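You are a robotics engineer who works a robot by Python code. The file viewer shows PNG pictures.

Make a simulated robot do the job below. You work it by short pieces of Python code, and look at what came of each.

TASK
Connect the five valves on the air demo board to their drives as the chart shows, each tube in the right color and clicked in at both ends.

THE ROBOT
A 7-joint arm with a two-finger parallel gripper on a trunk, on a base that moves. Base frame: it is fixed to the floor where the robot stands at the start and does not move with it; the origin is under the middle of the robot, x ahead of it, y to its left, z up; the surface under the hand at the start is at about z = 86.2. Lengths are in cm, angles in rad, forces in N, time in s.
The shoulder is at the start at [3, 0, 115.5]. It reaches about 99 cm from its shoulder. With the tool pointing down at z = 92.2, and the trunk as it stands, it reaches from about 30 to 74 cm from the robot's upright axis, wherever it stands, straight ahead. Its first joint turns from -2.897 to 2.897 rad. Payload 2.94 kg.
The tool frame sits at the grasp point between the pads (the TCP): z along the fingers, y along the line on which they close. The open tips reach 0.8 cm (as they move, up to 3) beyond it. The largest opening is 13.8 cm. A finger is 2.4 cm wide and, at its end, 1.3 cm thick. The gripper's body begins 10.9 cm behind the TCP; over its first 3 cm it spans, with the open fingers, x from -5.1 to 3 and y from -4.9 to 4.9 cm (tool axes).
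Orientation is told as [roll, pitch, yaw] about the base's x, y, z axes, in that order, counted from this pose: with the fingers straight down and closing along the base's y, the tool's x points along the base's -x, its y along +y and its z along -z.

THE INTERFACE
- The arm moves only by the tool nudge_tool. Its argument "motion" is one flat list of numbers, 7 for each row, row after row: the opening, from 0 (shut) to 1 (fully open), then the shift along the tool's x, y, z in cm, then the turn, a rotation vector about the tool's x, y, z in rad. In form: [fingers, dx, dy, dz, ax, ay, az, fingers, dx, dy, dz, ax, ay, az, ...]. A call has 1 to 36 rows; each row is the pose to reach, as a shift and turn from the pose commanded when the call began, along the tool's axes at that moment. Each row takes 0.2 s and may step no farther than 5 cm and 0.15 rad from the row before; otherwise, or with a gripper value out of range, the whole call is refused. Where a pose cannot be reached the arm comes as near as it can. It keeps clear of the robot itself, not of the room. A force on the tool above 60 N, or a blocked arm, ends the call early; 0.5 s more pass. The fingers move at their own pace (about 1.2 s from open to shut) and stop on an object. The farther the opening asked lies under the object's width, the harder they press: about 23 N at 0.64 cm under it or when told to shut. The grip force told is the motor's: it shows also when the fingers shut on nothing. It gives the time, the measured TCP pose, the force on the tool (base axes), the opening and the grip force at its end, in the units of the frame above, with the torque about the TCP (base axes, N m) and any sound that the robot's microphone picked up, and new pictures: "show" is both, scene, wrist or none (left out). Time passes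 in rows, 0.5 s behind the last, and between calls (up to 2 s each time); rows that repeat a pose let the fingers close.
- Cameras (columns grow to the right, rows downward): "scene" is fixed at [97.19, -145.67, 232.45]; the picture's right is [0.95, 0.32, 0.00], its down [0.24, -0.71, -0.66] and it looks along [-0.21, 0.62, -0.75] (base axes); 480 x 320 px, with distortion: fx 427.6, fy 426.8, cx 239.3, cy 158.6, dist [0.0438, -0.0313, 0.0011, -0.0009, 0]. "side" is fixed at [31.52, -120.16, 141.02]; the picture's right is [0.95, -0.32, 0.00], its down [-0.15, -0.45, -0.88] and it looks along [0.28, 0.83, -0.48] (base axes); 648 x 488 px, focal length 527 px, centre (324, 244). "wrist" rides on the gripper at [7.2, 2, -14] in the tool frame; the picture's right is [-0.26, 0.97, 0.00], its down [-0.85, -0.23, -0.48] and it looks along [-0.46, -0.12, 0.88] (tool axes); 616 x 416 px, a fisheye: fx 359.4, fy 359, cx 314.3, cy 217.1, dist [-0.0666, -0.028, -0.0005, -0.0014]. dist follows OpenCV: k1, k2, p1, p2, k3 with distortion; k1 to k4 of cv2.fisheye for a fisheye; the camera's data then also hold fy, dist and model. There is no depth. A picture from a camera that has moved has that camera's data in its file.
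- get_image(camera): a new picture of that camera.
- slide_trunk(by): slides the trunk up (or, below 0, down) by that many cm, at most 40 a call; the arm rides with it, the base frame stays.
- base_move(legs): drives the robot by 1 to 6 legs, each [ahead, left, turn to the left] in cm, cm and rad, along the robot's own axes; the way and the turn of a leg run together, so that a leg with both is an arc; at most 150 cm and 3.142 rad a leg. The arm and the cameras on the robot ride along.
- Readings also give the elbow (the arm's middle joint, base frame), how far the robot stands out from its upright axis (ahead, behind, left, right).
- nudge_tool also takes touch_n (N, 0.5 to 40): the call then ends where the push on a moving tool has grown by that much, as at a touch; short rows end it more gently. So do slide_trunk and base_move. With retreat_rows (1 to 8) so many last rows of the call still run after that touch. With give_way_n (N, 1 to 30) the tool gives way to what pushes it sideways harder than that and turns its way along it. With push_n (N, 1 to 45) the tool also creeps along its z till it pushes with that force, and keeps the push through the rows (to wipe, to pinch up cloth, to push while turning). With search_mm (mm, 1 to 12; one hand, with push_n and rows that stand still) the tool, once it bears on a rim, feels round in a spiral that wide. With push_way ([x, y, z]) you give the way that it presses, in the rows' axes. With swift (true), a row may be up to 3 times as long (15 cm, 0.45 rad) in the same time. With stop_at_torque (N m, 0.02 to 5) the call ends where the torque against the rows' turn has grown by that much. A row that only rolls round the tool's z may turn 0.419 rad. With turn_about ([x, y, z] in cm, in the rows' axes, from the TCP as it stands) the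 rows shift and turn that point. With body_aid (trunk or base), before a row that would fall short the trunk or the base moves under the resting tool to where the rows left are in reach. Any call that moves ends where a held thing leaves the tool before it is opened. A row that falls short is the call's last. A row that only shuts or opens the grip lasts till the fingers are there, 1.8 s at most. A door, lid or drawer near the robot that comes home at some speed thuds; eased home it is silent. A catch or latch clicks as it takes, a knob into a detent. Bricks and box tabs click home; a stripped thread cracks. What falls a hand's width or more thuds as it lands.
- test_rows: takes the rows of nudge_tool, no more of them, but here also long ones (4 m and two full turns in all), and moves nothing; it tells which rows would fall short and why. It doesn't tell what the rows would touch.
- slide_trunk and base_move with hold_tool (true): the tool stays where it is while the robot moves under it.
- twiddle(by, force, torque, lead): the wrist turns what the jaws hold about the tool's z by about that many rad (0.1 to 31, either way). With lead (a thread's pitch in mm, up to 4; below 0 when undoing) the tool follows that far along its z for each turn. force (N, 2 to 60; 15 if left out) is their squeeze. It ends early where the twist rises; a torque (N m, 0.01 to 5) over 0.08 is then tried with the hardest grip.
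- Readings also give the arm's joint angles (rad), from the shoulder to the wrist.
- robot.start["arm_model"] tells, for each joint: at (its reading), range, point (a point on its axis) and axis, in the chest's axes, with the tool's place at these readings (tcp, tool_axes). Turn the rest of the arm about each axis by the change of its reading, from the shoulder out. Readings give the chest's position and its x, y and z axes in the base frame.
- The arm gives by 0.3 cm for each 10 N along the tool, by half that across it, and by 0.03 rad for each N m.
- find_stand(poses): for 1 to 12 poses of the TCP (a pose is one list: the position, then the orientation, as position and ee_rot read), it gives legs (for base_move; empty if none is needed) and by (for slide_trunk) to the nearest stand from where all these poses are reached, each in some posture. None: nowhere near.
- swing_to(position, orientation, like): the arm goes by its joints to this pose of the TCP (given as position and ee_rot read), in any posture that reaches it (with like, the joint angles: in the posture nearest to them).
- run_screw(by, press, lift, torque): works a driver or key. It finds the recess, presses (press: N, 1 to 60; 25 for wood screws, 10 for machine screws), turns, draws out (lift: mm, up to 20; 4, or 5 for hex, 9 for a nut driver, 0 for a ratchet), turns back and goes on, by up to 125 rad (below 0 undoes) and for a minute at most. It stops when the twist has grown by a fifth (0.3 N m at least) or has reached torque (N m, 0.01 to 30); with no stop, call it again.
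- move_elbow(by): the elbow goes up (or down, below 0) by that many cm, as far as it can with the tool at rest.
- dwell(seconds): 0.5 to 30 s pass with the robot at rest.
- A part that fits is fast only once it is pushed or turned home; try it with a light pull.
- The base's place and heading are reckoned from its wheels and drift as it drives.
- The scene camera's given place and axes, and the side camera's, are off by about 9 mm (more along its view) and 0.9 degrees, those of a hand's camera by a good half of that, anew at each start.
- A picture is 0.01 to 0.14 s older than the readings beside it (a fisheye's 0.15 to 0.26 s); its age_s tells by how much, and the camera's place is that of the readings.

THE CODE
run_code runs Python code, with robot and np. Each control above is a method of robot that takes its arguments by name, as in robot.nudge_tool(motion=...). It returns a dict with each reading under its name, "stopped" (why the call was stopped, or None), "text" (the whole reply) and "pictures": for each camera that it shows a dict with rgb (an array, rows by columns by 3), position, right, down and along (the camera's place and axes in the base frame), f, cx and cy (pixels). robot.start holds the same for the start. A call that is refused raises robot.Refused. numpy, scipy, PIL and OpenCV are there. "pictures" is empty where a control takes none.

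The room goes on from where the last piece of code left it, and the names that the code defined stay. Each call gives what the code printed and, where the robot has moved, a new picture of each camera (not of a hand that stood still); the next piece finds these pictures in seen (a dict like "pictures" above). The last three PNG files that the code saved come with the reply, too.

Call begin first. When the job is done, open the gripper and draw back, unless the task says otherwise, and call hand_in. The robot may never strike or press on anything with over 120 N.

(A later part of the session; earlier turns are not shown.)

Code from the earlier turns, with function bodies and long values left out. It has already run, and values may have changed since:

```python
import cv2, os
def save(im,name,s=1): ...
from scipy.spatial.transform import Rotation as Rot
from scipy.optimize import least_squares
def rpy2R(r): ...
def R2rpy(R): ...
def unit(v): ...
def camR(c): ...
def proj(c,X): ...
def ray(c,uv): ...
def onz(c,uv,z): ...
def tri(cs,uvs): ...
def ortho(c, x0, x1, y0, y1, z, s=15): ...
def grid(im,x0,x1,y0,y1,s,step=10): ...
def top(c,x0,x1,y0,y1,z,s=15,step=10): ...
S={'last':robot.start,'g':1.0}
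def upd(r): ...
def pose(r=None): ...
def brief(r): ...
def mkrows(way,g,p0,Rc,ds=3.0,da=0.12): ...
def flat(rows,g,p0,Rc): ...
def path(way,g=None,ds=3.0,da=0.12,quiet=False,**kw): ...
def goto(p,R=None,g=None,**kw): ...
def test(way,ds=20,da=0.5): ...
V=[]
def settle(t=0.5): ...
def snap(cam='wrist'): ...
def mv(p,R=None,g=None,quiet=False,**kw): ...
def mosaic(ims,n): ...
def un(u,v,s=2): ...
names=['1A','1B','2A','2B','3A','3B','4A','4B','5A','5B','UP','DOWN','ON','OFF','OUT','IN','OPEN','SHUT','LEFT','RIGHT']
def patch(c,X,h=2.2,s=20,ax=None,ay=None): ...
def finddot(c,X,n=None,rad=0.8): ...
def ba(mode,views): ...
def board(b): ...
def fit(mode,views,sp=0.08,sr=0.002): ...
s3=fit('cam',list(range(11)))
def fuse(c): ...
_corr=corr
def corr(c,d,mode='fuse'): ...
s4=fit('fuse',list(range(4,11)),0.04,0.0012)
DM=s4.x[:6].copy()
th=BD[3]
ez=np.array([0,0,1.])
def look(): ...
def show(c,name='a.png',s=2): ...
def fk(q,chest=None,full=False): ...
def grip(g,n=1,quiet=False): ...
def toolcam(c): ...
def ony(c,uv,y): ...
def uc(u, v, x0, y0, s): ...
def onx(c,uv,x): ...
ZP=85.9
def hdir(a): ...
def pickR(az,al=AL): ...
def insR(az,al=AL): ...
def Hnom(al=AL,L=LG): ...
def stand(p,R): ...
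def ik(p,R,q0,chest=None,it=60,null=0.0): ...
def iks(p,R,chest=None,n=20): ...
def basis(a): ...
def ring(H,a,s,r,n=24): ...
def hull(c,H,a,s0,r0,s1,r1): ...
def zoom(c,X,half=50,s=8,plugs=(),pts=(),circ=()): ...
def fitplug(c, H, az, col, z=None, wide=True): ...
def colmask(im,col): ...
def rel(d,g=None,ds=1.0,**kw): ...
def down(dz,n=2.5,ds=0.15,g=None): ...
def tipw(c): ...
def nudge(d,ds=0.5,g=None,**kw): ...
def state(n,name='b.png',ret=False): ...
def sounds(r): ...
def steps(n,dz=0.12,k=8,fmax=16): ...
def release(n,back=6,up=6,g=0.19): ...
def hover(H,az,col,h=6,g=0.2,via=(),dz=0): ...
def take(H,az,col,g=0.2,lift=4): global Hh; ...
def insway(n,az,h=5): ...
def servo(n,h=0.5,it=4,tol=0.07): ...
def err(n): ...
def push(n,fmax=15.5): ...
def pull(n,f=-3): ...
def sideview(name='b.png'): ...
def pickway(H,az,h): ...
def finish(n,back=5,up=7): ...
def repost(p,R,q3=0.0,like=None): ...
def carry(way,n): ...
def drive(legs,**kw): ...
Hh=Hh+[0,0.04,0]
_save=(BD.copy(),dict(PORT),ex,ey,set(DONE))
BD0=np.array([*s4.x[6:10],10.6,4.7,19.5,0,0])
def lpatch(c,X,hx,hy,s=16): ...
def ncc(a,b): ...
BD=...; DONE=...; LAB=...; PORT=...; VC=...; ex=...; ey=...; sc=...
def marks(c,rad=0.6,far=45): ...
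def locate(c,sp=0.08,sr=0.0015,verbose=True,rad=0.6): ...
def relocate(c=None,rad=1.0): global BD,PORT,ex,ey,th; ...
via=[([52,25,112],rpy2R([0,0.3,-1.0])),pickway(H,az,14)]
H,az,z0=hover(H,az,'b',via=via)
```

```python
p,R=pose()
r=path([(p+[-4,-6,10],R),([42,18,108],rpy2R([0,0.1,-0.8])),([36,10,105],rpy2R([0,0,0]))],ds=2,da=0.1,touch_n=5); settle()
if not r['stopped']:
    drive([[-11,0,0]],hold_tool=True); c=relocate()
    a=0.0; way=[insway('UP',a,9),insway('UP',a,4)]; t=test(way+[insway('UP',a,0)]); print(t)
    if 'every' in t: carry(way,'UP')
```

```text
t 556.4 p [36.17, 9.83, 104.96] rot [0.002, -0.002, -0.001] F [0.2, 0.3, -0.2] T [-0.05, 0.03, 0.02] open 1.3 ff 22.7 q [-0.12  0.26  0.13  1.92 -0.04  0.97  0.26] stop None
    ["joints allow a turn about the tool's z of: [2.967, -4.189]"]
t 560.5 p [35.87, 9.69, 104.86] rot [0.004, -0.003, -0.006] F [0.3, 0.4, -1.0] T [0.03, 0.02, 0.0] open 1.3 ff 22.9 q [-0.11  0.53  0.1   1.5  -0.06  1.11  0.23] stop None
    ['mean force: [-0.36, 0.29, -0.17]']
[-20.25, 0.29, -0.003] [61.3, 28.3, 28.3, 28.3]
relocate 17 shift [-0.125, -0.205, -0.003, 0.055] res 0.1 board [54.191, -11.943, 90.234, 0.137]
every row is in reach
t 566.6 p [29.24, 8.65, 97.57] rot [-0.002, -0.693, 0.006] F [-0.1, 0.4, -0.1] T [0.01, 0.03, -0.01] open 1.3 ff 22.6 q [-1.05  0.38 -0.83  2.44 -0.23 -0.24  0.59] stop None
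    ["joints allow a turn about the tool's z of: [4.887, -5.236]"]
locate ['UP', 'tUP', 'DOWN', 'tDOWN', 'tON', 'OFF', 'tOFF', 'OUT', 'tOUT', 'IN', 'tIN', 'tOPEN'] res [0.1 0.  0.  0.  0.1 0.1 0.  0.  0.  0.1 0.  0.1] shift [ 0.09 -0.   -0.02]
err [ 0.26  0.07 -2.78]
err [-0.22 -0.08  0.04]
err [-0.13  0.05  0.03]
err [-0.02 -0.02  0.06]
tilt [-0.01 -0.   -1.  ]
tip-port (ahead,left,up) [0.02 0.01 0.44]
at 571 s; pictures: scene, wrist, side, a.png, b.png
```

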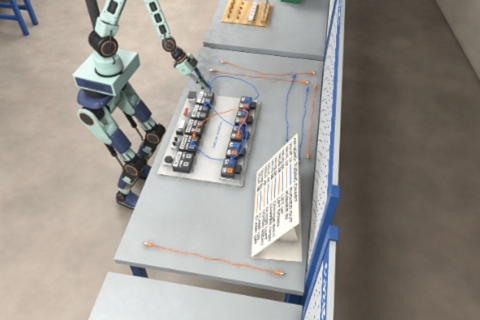

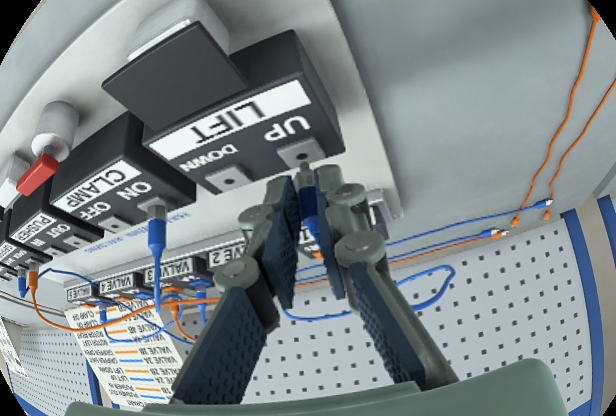

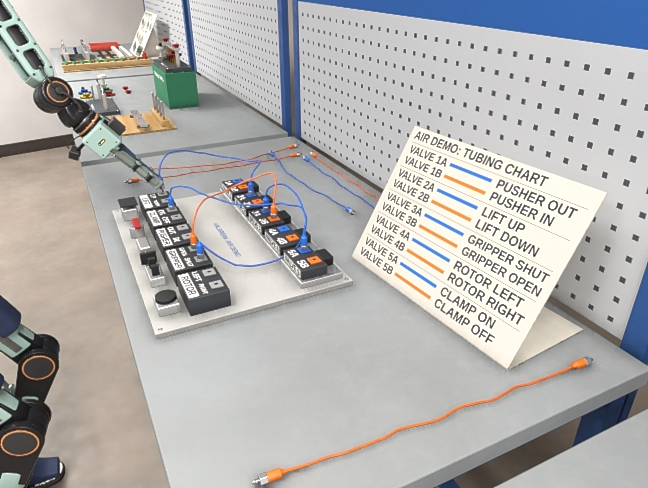

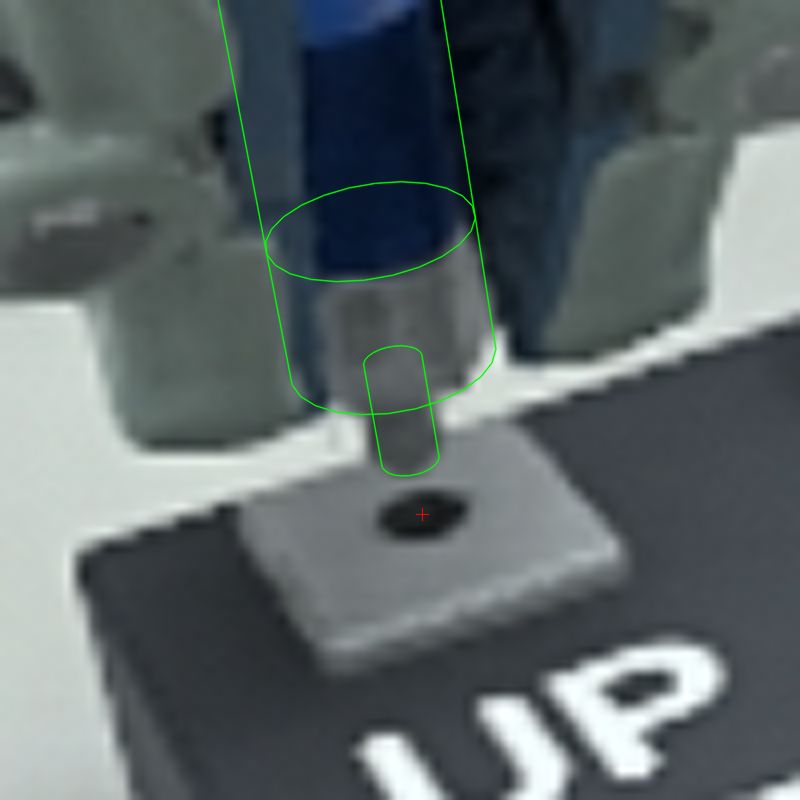

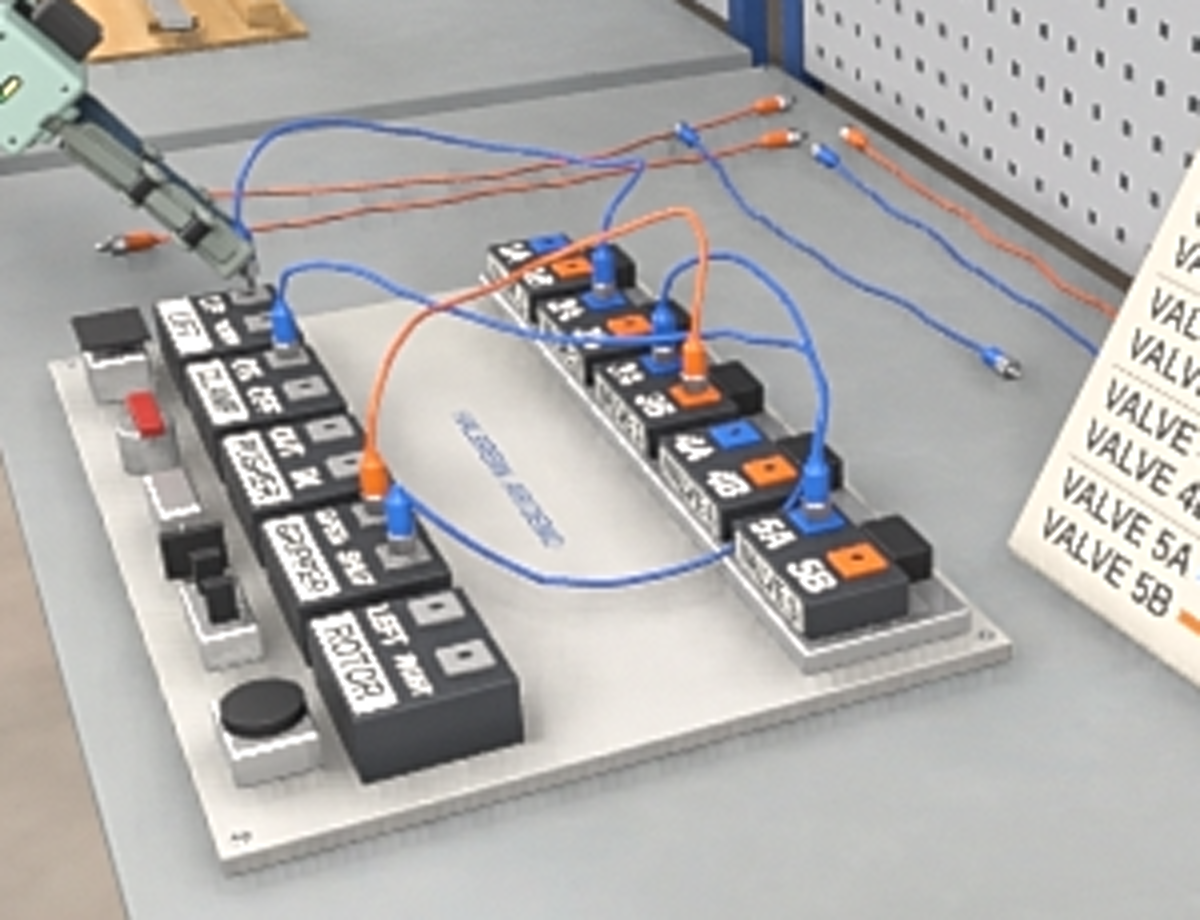

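```python
if finish('UP',back=4,up=12):
    mv([36,12,120],rpy2R([0,-0.2,0.1]),g=1.0); drive([[20,0,0]],hold_tool=True); mv([48,12,116],rpy2R([0,0,0.3])); c=relocate(); save(top(c,18,90,-35,58,ZP,16,5),'b.png'); sideview('c.png')
```

```text
touch [-0.01 -0.01 -0.15] [-0.41, -0.55, -0.19] []
[-0.   -0.01 -0.14] F [-0.93 -0.18  1.87] 1.3 []
[-0.03 -0.   -0.22] F [-0.95 -0.1   5.13] 1.3 []
[-0.01 -0.01 -0.31] F [-2.59 -0.86  7.73] 1.3 []
[ 0.02 -0.01 -0.36] F [-2.88 -1.16  8.92] 1.3 []
[ 0.03  0.   -0.4 ] F [-2.64 -1.82 10.31] 1.3 []
[ 0.09  0.01 -0.43] F [-1.92 -1.12 11.38] 1.3 []
[ 0.1   0.   -0.76] F [-2.14 -1.29  9.01] 1.3 ['heard: snap']
[ 0.13 -0.01 -0.86] F [-1.32 -0.66 10.15] 1.3 []
[ 0.1   0.01 -0.84] F [-2.48 -1.48 14.01] 1.3 []
tip-port (ahead,left,up) [ 0.1  -0.01 -0.84]
pull 1 [ 0.09 -0.   -0.85] F [-0.05 -0.03 -3.35] 1.3 []
t 589.2 p [26.81, 8.65, 108.5] rot [-0.002, -0.697, 0.003] F [-0.5, 0.4, 0.7] T [-0.01, 0.0, 0.02] open 2.64 ff 0.2 q [-1.13 -0.11 -0.77  2.42  1.97 -0.31 -1.76] stop None
    ["joints allow a turn about the tool's z of: [4.712, -1.222]"]
UP DONE
t 592.2 p [36.09, 11.72, 119.91] rot [-0.001, -0.196, 0.099] F [0.1, -0.3, 0.6] T [0.03, 0.0, 0.02] open 13.8 ff 0.1 q [-2.54 -0.66 -1.76  1.4   2.38 -1.43 -2.51] stop None
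    ['mean force: [0.17, 0.15, 0.09]']
t 597.1 p [36.18, 11.48, 120.04] rot [0.0, -0.196, 0.101] F [0.2, 0.0, 0.6] T [0.01, 0.04, -0.04] open 13.8 ff 0.2 q [-1.79 -0.55 -0.96  2.01  2.54 -1.35 -2.27] stop None
    ['mean force: [0.38, 0.03, -0.13]']
[-0.08, -0.48, 0.002] [39.2, 28.3, 28.3, 28.3]
t 599.1 p [48.04, 12.11, 116.09] rot [-0.001, -0.002, 0.3] F [0.6, 0.0, -0.2] T [0.0, -0.01, -0.02] open 13.8 ff 0.0 q [-2.45 -0.74 -1.59  1.59  2.4  -1.55 -2.56] stop None
    ['mean force: [0.05, -0.09, 0.25]']
relocate 9 shift [0.156, -0.535, -0.001, 0.096] res 0.2 board [54.347, -12.478, 90.234, 0.136]
at 599 s; pictures: scene, wrist, side, a.png, b.png, c.png
```

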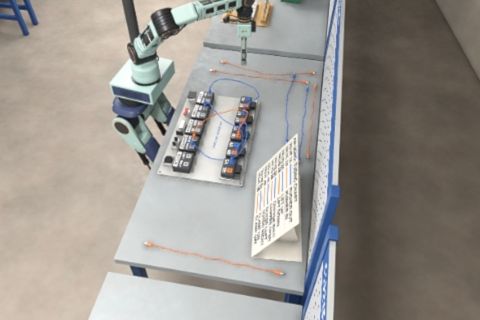

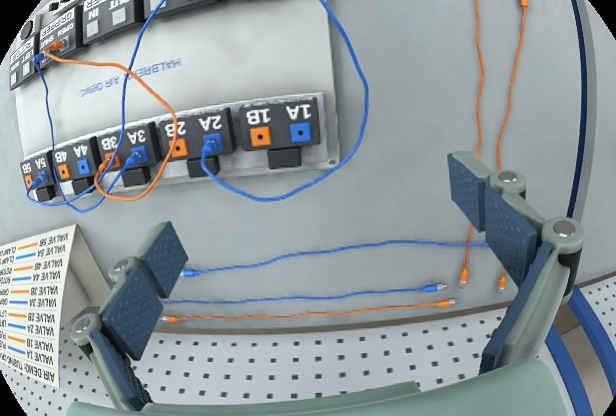

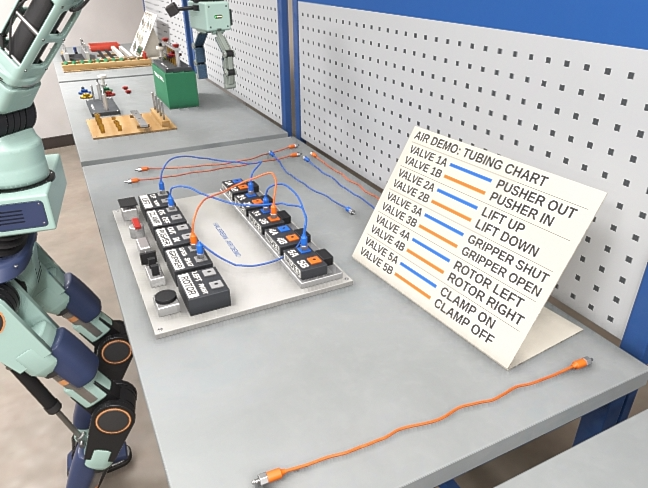

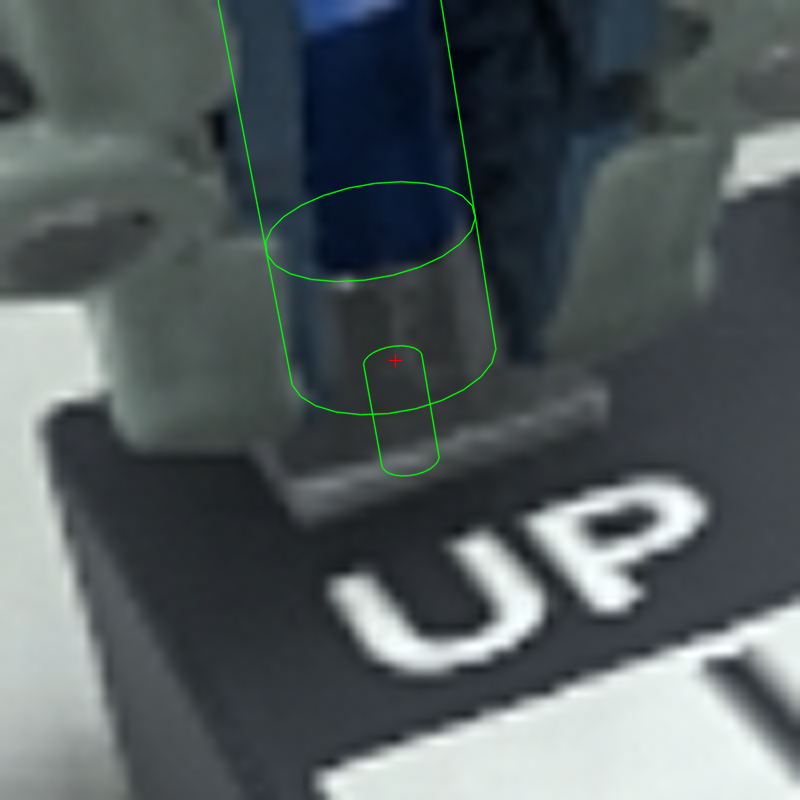

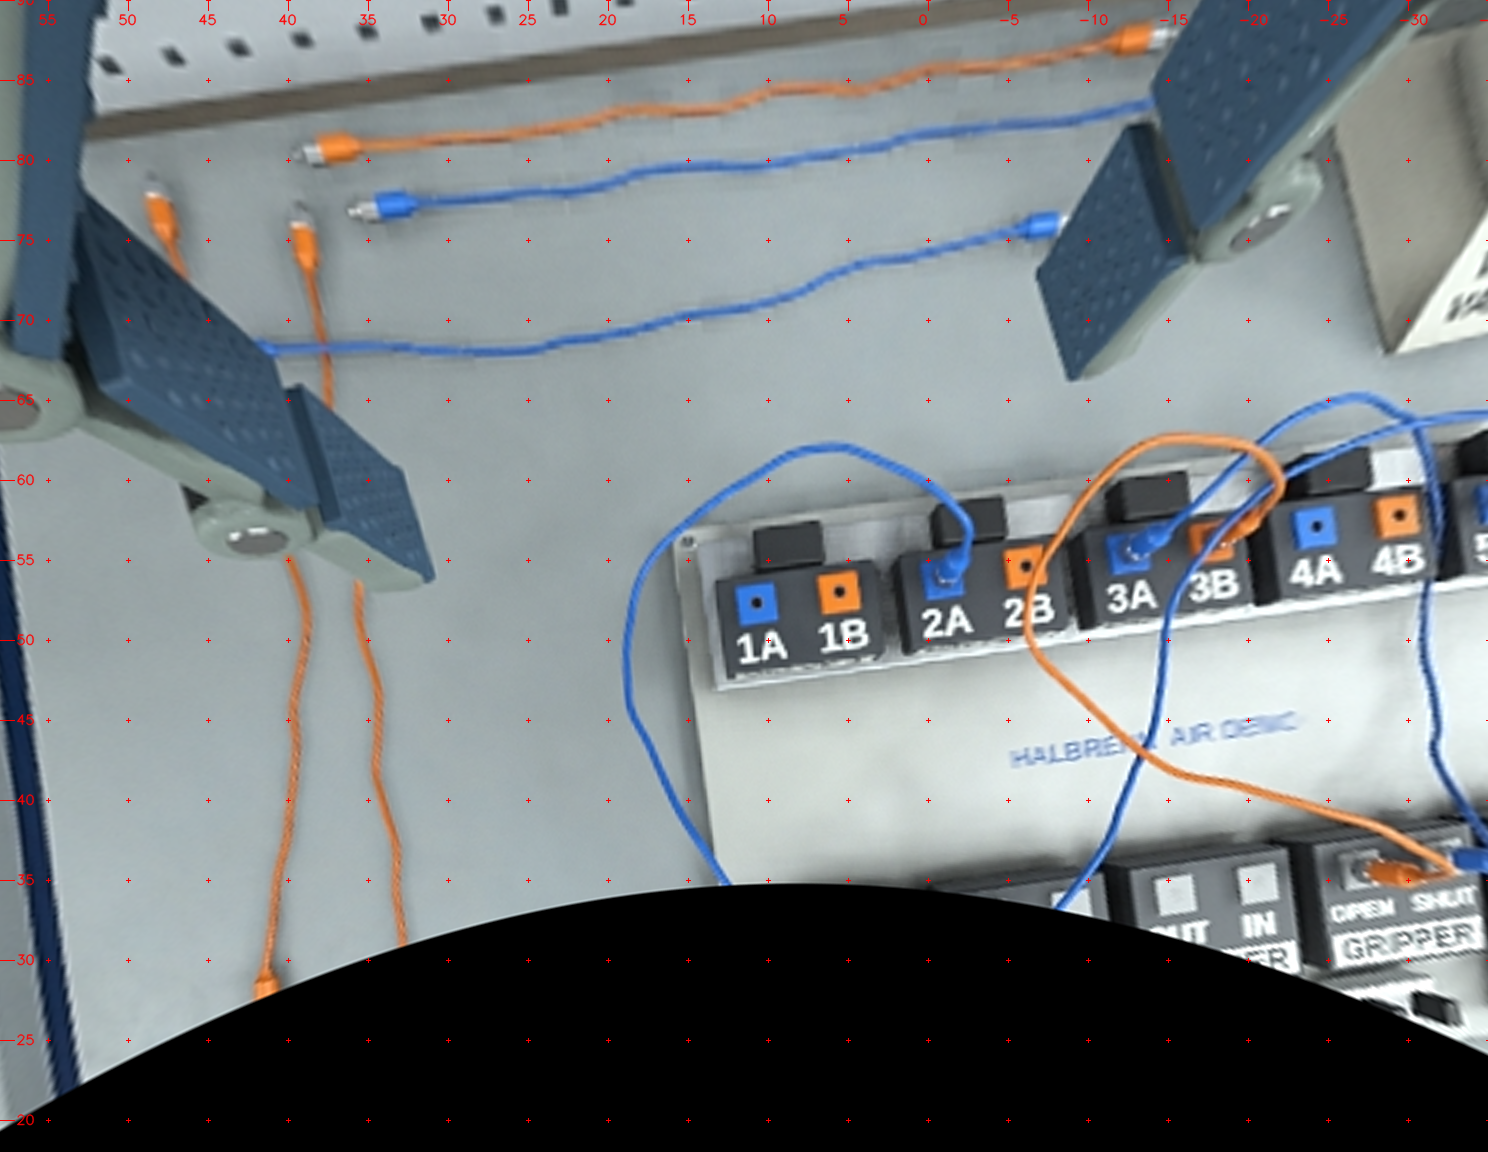

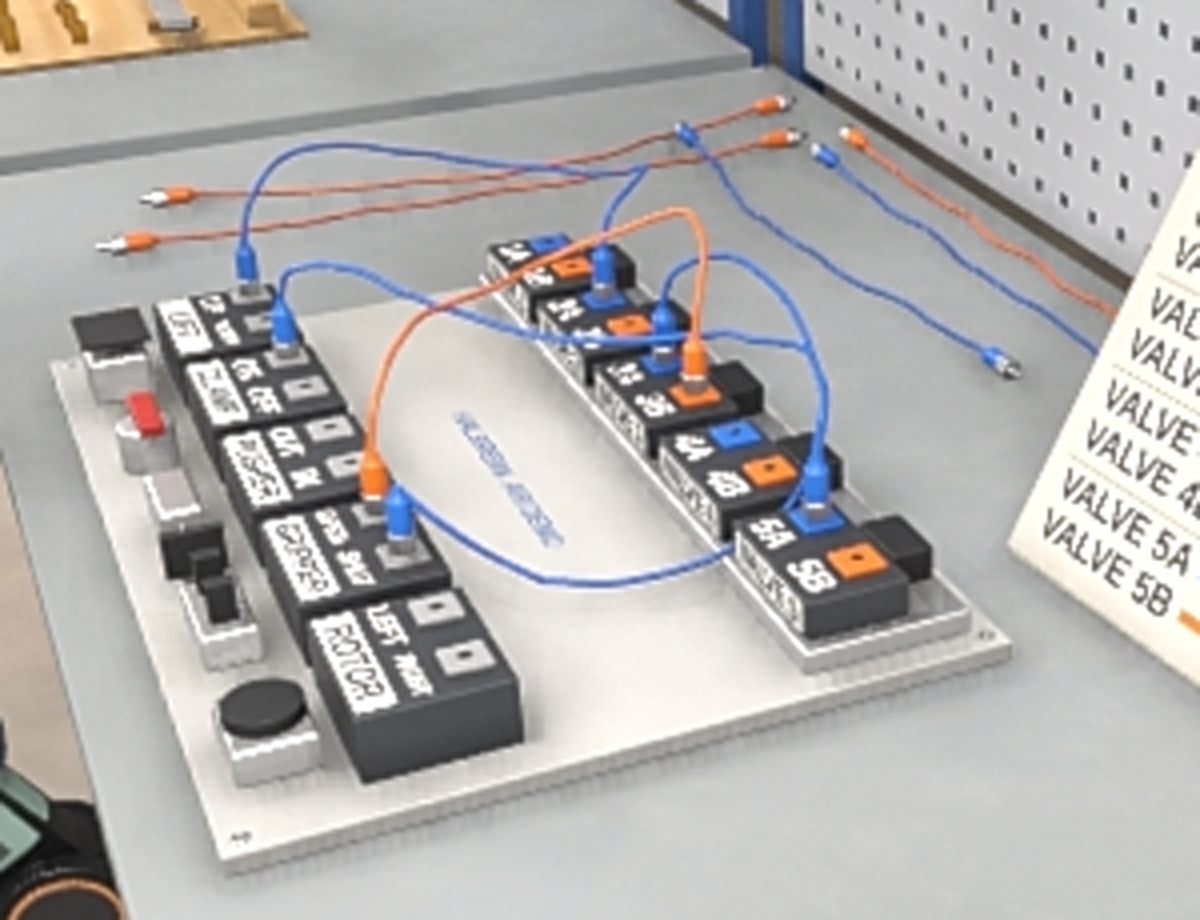

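```python
repost([48,8,118],rpy2R([0,0,0.8])); drive([[2.5,0,0]]); mv([50,5,114],rpy2R([0,0.1,0.8])); c=relocate()
H,az,sc=fitplug(c,np.array([76.2,-9,ZP]),-1.38,'b'); print(H,az,sc)
via=[([64,0,110],rpy2R([0,0.4,1.6])),pickway(H,az,14)]
print(test(via+[pickway(H,az,0)])); sideview()
```

```text
like [-0.18  0.22  0.    1.58 -0.    1.35 -0.61] 0.00041914070627782743
Traceback (most recent call last):
  File "code68", line 2, in <module>
    repost([48,8,118],rpy2R([0,0,0.8])); drive([[2.5,0,0]]); mv([50,5,114],rpy2R([0,0.1,0.8])); c=relocate()
    ~~~~~~^^^^^^^^^^^^^^^^^^^^^^^^^^^^^
  File "code47", line 7, in repost
    r=upd(robot.swing_to(position=list(map(float,p)),orientation=list(map(float,R2rpy(R))),like=list(map(float,like)))); r=settle(); brief(r); return r
          ~~~~~~~~~~~~~~^^^^^^^^^^^^^^^^^^^^^^^^^^^^^^^^^^^^^^^^^^^^^^^^^^^^^^^^^^^^^^^^^^^^^^^^^^^^^^^^^^^^^^^^^^^^^^
Refused: it found no way there; nothing moved
at 599 s; pictures: scene, wrist, side
```

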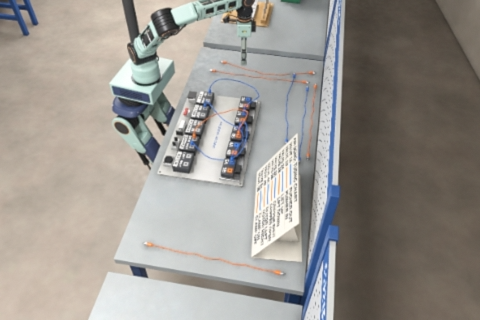

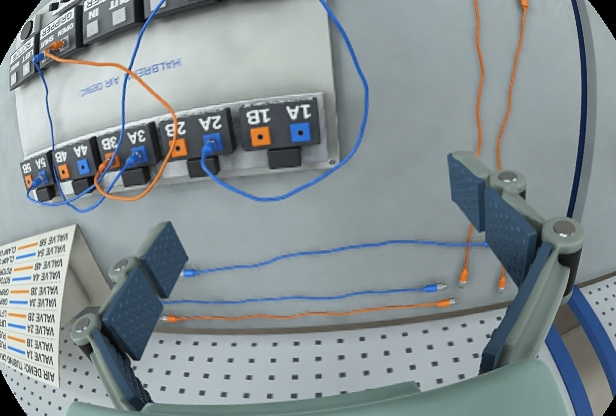

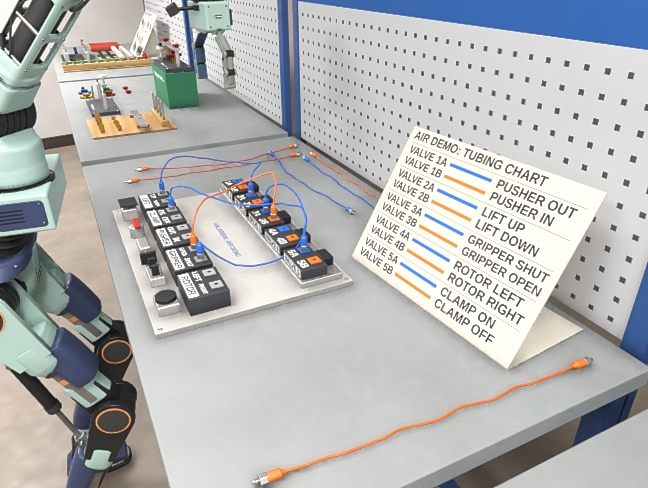

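```python
def swingq(q):
    p,R=fk(np.array(q,float))
    try: r=upd(robot.swing_to(position=list(map(float,p)),orientation=list(map(float,R2rpy(R))),like=list(map(float,q))))
    except robot.Refused as e: print('refused',q,p,e); return False
    brief(settle()); return True
mv([44,10,125],rpy2R([0,-0.3,0.2]))
for q in [[-0.2,-0.1,0,2.1,0,0.5,-0.2],[-0.2,-0.1,0,2.1,1.2,0.2,-1.4],[-0.2,-0.1,0,2.0,2.0,-0.3,-2.2],[-0.9,0.0,-0.7,1.9,2.4,-0.9,-2.4]]:
    print(fk(np.array(q))[0])
    if swingq(q): break
```

```text
t 600.9 p [43.79, 10.02, 124.89] rot [0.002, -0.298, 0.201] F [0.0, 0.0, 0.1] T [0.0, -0.02, 0.0] open 13.8 ff 0.0 q [-1.94 -0.61 -1.1   1.8   2.41 -1.41 -2.44] stop None
    ['mean force: [0.33, -0.22, -0.09]']
[ 51.16   9.48 118.11]
refused [-0.2, -0.1, 0, 2.1, 0, 0.5, -0.2] [ 51.16   9.48 118.11] it found no way there; nothing moved
[ 57.15  15.84 127.03]
refused [-0.2, -0.1, 0, 2.1, 1.2, 0.2, -1.4] [ 57.15  15.84 127.03] it found no way there; nothing moved
[ 60.67   3.96 131.71]
refused [-0.2, -0.1, 0, 2.0, 2.0, -0.3, -2.2] [ 60.67   3.96 131.71] it found no way there; nothing moved
[ 53.3   -4.78 122.78]
t 604.1 p [53.28, -4.8, 122.7] rot [-0.434, -0.602, -0.027] F [0.1, -0.3, -0.7] T [-0.02, 0.01, -0.04] open 13.8 ff 0.1 q [-0.96 -0.   -0.76  1.91  2.4  -0.9  -2.4 ] stop None
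    ['mean force: [0.08, 0.4, 0.07]']
at 604 s; pictures: scene, wrist, side
```

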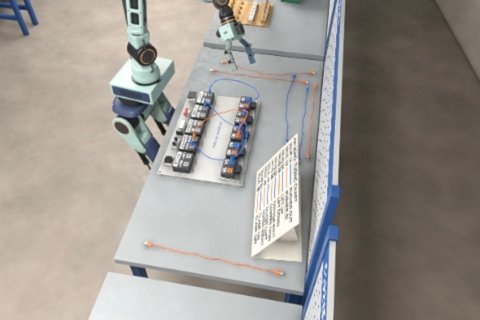

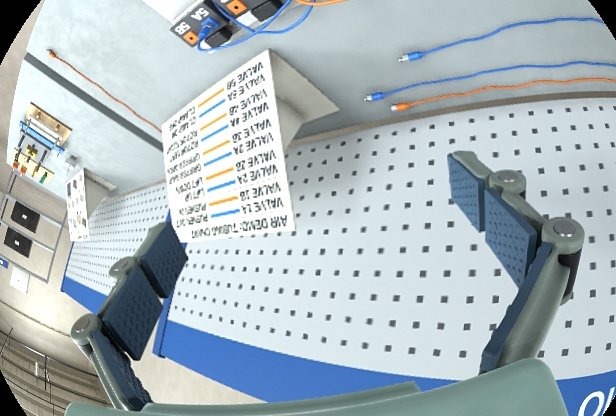

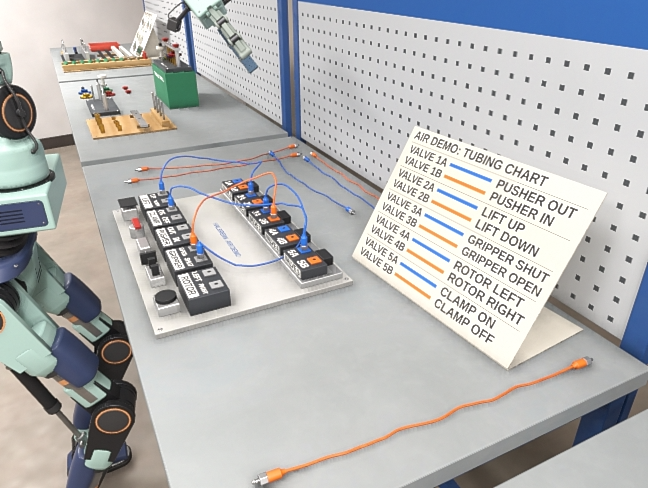

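```python
def home(qg=(-0.15,0.15,0,1.65,0,1.2,-0.2),step=0.9):
    qg=np.array(qg,float); q0=np.array(S['last']['joint angles']); n=int(np.ceil(np.abs(qg-q0).max()/step))
    Pp=np.array([fk(q0+(qg-q0)*t)[0] for t in np.linspace(0,1,30)]); print('path box',Pp.min(0),Pp.max(0))
    if Pp[:,2].min()<113 or Pp[:,0].max()>70: print('unsafe'); return False
    if np.abs(qg-q0).max()<2.0 and swingq(qg): return True
    for i in range(1,n+1):
        if not swingq(q0+(qg-q0)*i/n): return False
    return True
if home():
    drive([[2.5,0,0]]); mv([50,5,114],rpy2R([0,0.1,0.8])); c=relocate()
    H,az,sc=fitplug(c,np.array([76.2,-9,ZP]),-1.38,'b'); print(H,az,sc)
    via=[([64,0,110],rpy2R([0,0.4,1.6])),pickway(H,az,14)]
    print(test(via+[pickway(H,az,0)])); save(snap('side')['rgb'][100:400,0:300],'a.png',3)
```

```text
path box [ 49.74  -4.75 118.69] [ 67.83  19.73 136.99]
t 606.3 p [67.46, 6.93, 136.67] rot [-0.464, -1.253, 0.463] F [0.3, 0.2, -0.6] T [-0.02, -0.02, -0.02] open 13.8 ff 0.0 q [-0.67  0.04 -0.49  1.83  1.57 -0.2  -1.63] stop None
    ['mean force: [-0.01, 0.33, 0.06]']
t 608.5 p [62.42, 19.72, 129.86] rot [0.027, -0.981, 0.547] F [0.5, -0.3, 0.4] T [0.05, -0.04, 0.0] open 13.8 ff 0.1 q [-0.42  0.1  -0.25  1.74  0.79  0.49 -0.92] stop None
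    ['mean force: [-0.4, 0.0, -0.08]']
t 610.8 p [49.72, 6.71, 118.51] rot [-0.031, -0.134, 0.354] F [-0.4, -0.7, -0.4] T [0.03, 0.01, 0.0] open 13.8 ff 0.1 q [-0.22  0.15 -0.08  1.65  0.01  1.2  -0.21] stop None
    ['mean force: [-0.2, -0.42, -0.04]']
t 612.3 p [52.18, 6.63, 118.68] rot [-0.031, -0.136, 0.354] F [0.5, 1.2, 0.0] T [0.06, -0.04, 0.01] open 13.8 ff 0.1 q [-0.22  0.15 -0.08  1.65  0.01  1.2  -0.21] stop None
    ['mean force: [-0.04, -0.41, -0.31]']
[2.19, -0.19, 0.005] [54.0, 28.3, 28.3, 28.3]
t 614.3 p [50.08, 4.92, 114.03] rot [0.005, 0.097, 0.803] F [-0.2, 0.1, -0.4] T [0.03, -0.01, -0.01] open 13.8 ff 0.2 q [-0.18  0.27 -0.03  1.62 -0.05  1.33 -0.64] stop None
    ['mean force: [-0.21, -0.17, 0.17]']
relocate 13 shift [-0.054, 0.006, -0.001, -0.001] res 0.8 board [54.293, -12.472, 90.234, 0.135]
[ 93.04 -10.81  85.9 ] -3.127727480566991 0.0
would fall short: row 3, 4, 5, 6, 7 (row 3: the arm is stretched; short by 2.7 cm and 0.122 rad; no clear posture reaches the last pose from here; it does with the base 60.0 cm ahead and 0.0 to the left; with body_aid the robot looks for a place from which the rows are in reach)
at 614 s; pictures: scene, wrist, side, a.png
```

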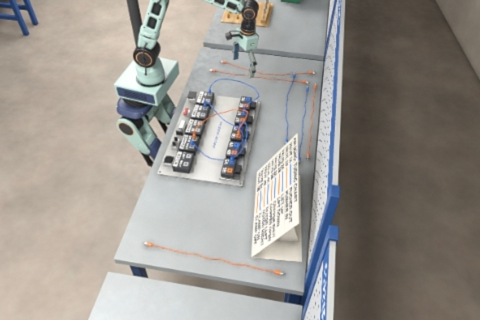

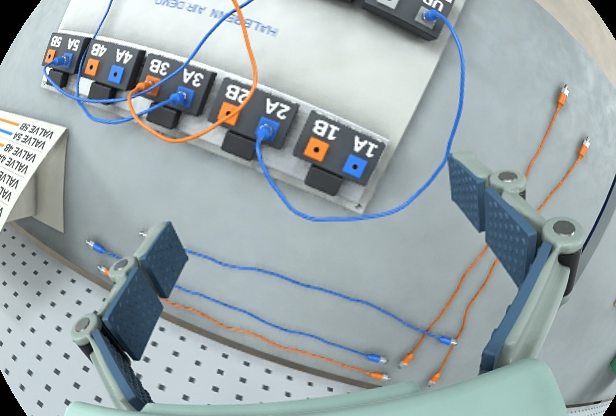

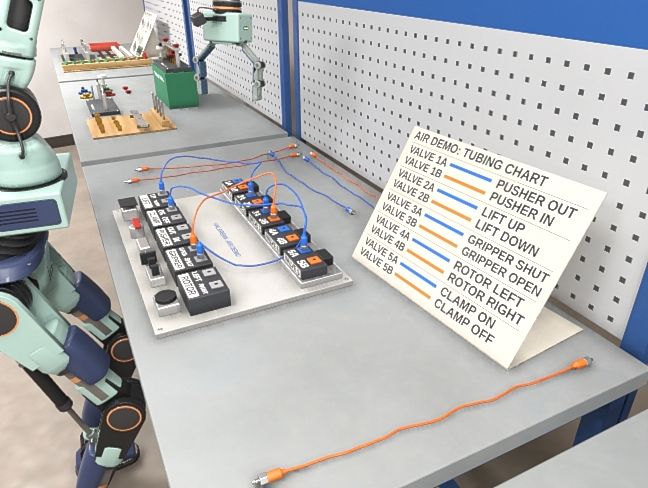

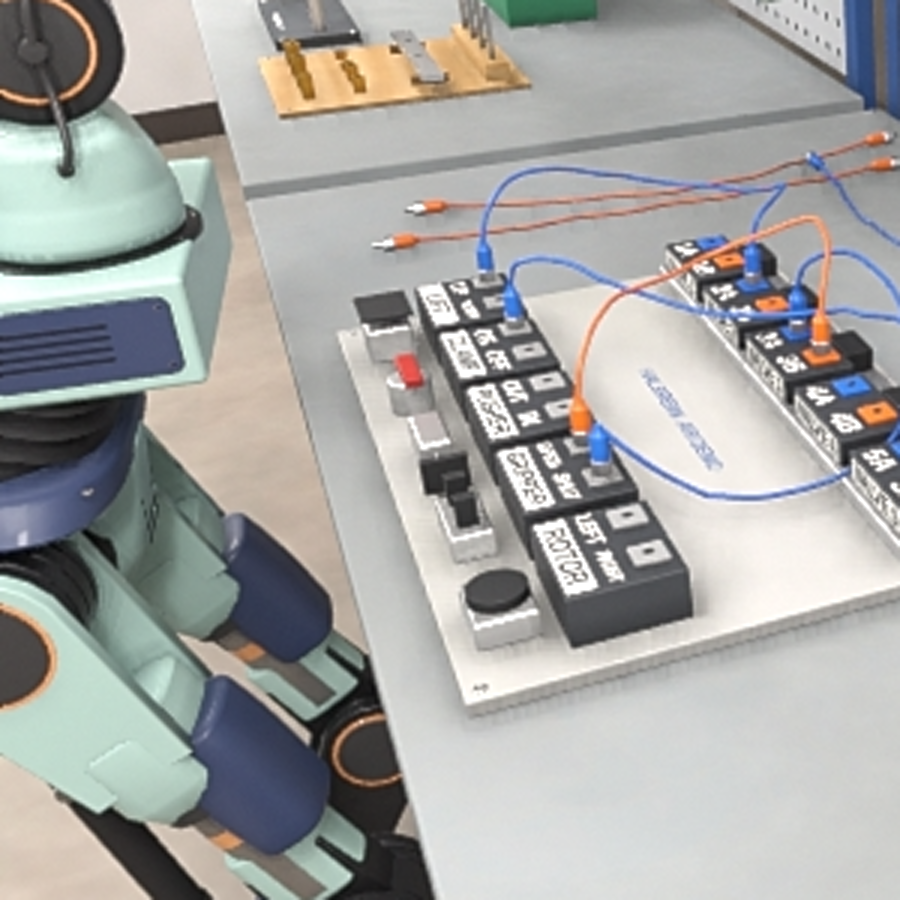

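```python
_fitplug=fitplug
def fitplug(c,H,az,col,z=None,wide=True):
    H2,az2,sc=_fitplug(c,H,az,col,z,wide)
    if sc<20 or np.linalg.norm(H2-H)>(3.5 if wide else 1.2) or abs(az2-az)>0.8: raise RuntimeError('bad fit %s %s %s'%(H2,az2,sc))
    return H2,az2,sc
H=np.array([76.2,-9,ZP]); az=-1.38
via=[([64,0,110],rpy2R([0,0.4,1.6])),pickway(H,az,14)]
t=test(via+[pickway(H,az,0)]); print(t)
if 'every' in t:
    H,az,z0=hover(H,az,'b',via=via); brief(S['last']); save(z0,'b.png'); c=take(H,az,'b'); brief(S['last'])
```

```text
every row is in reach
hover fit [76.16 -8.73 85.9 ] -1.397 503
t 618.6 p [75.71, -5.71, 93.94] rot [-0.003, 0.877, 1.763] F [0.0, -0.5, 0.2] T [0.02, 0.02, 0.0] open 2.76 ff 0.0 q [-0.28  1.25 -0.16  0.78 -0.77  1.27 -1.23] stop None
    ['mean force: [0.08, -0.05, -0.09]']
near fit [76.19 -8.75 85.9 ] -1.406 758
down: z-nom 0.00 touch Ht [0.45 0.17 3.48] along err -0.14 daz -0.00 861
down: z-nom 0.00 touch Ht [ 0.49 -0.06  3.54] along err -0.07 daz -0.01 854
opening 1.29 22.5
t 630.0 p [75.6, -5.67, 91.78] rot [-0.001, 0.878, 1.747] F [0.9, 0.2, -0.1] T [-0.01, -0.01, -0.03] open 1.29 ff 22.5 q [-0.28  1.3  -0.16  0.73 -0.76  1.28 -1.22] stop None
    ['mean force: [-0.35, 0.45, -0.09]']
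at 630 s; pictures: scene, wrist, side, b.png, a.png
```

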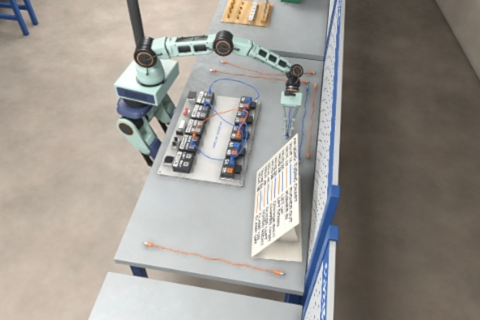

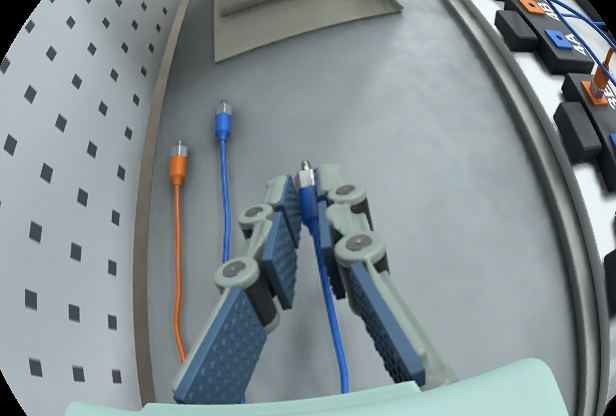

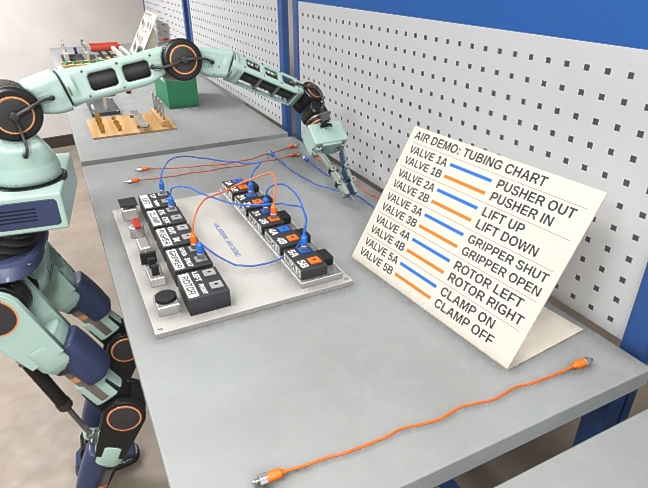

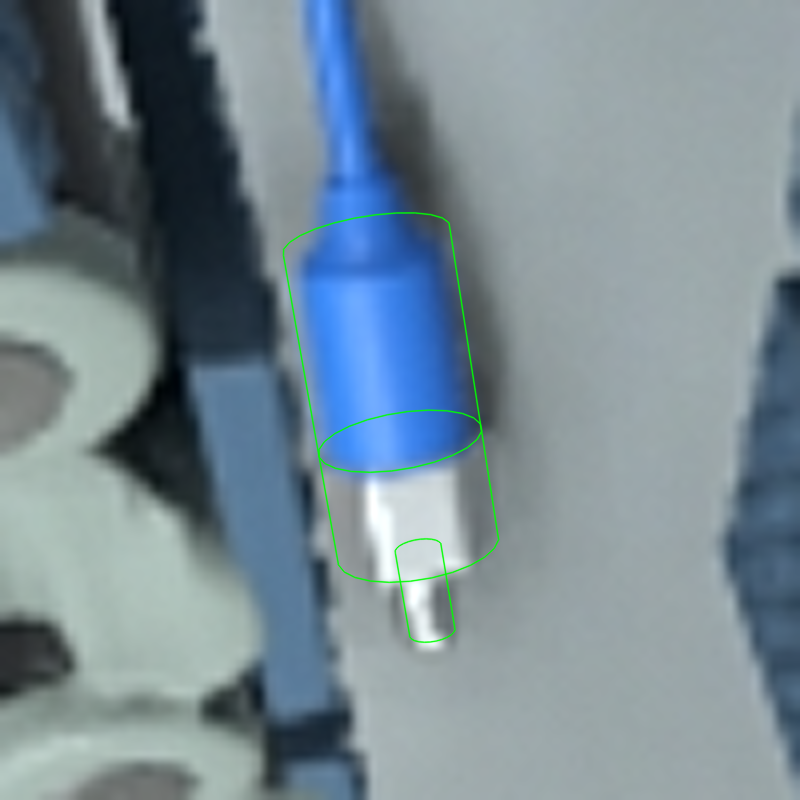

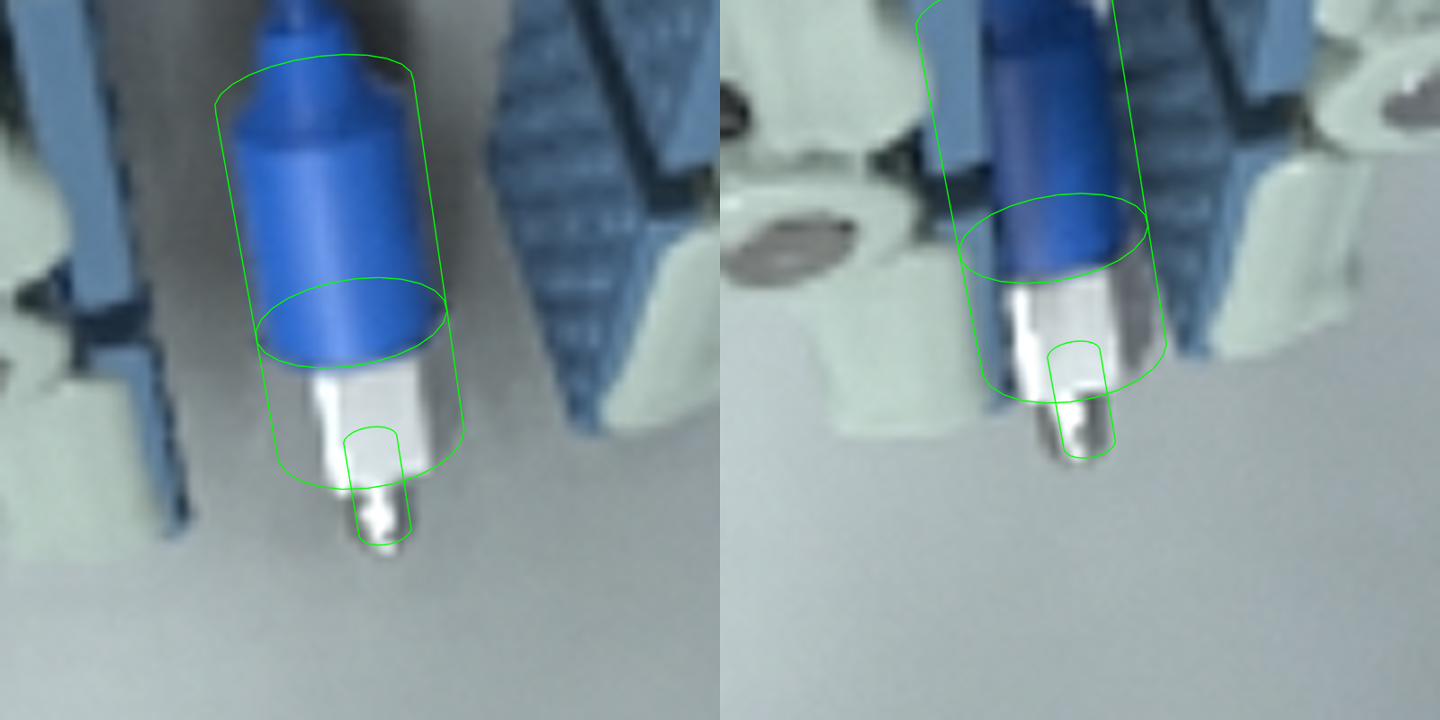

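```python
Hh=Hh+[0,0.02,0]
p,R=pose(); a=0.3
way=[(p+[-4,-4,12],R),([62,-16,110],rpy2R([0,0.1,1.1])),insway('4A',a,13),insway('4A',a,4)]
t=test(way+[insway('4A',a,0)]); print(t)
if 'every' in t: carry(way,'4A')
```

```text
every row is in reach
t 648.9 p [53.5, -21.27, 97.35] rot [0.005, -0.697, 0.291] F [0.1, -0.4, -0.4] T [0.0, 0.02, -0.01] open 1.29 ff 22.5 q [ 0.91  0.47  0.25  2.12  1.26  0.48 -2.13] stop None
    ["joints allow a turn about the tool's z of: [5.236, -2.967]"]
locate ['1B', 't2A', '2B', 't2B', 't3A', 't3B', '4A', 't4A', '4B', 't4B', 't5A', '5B', 't5B'] res [0.3 0.  0.  0.1 0.1 0.1 0.  0.1 0.1 0.1 0.1 0.1 0. ] shift [-0.09  0.01 -0.07]
err [ 0.05 -0.07 -2.57]
err [ 0.04 -0.06  0.02]
tilt [-0.  0. -1.]
tip-port (ahead,left,up) [-0.03  0.06  0.48]
at 652 s; pictures: scene, wrist, side, a.png, b.png
```

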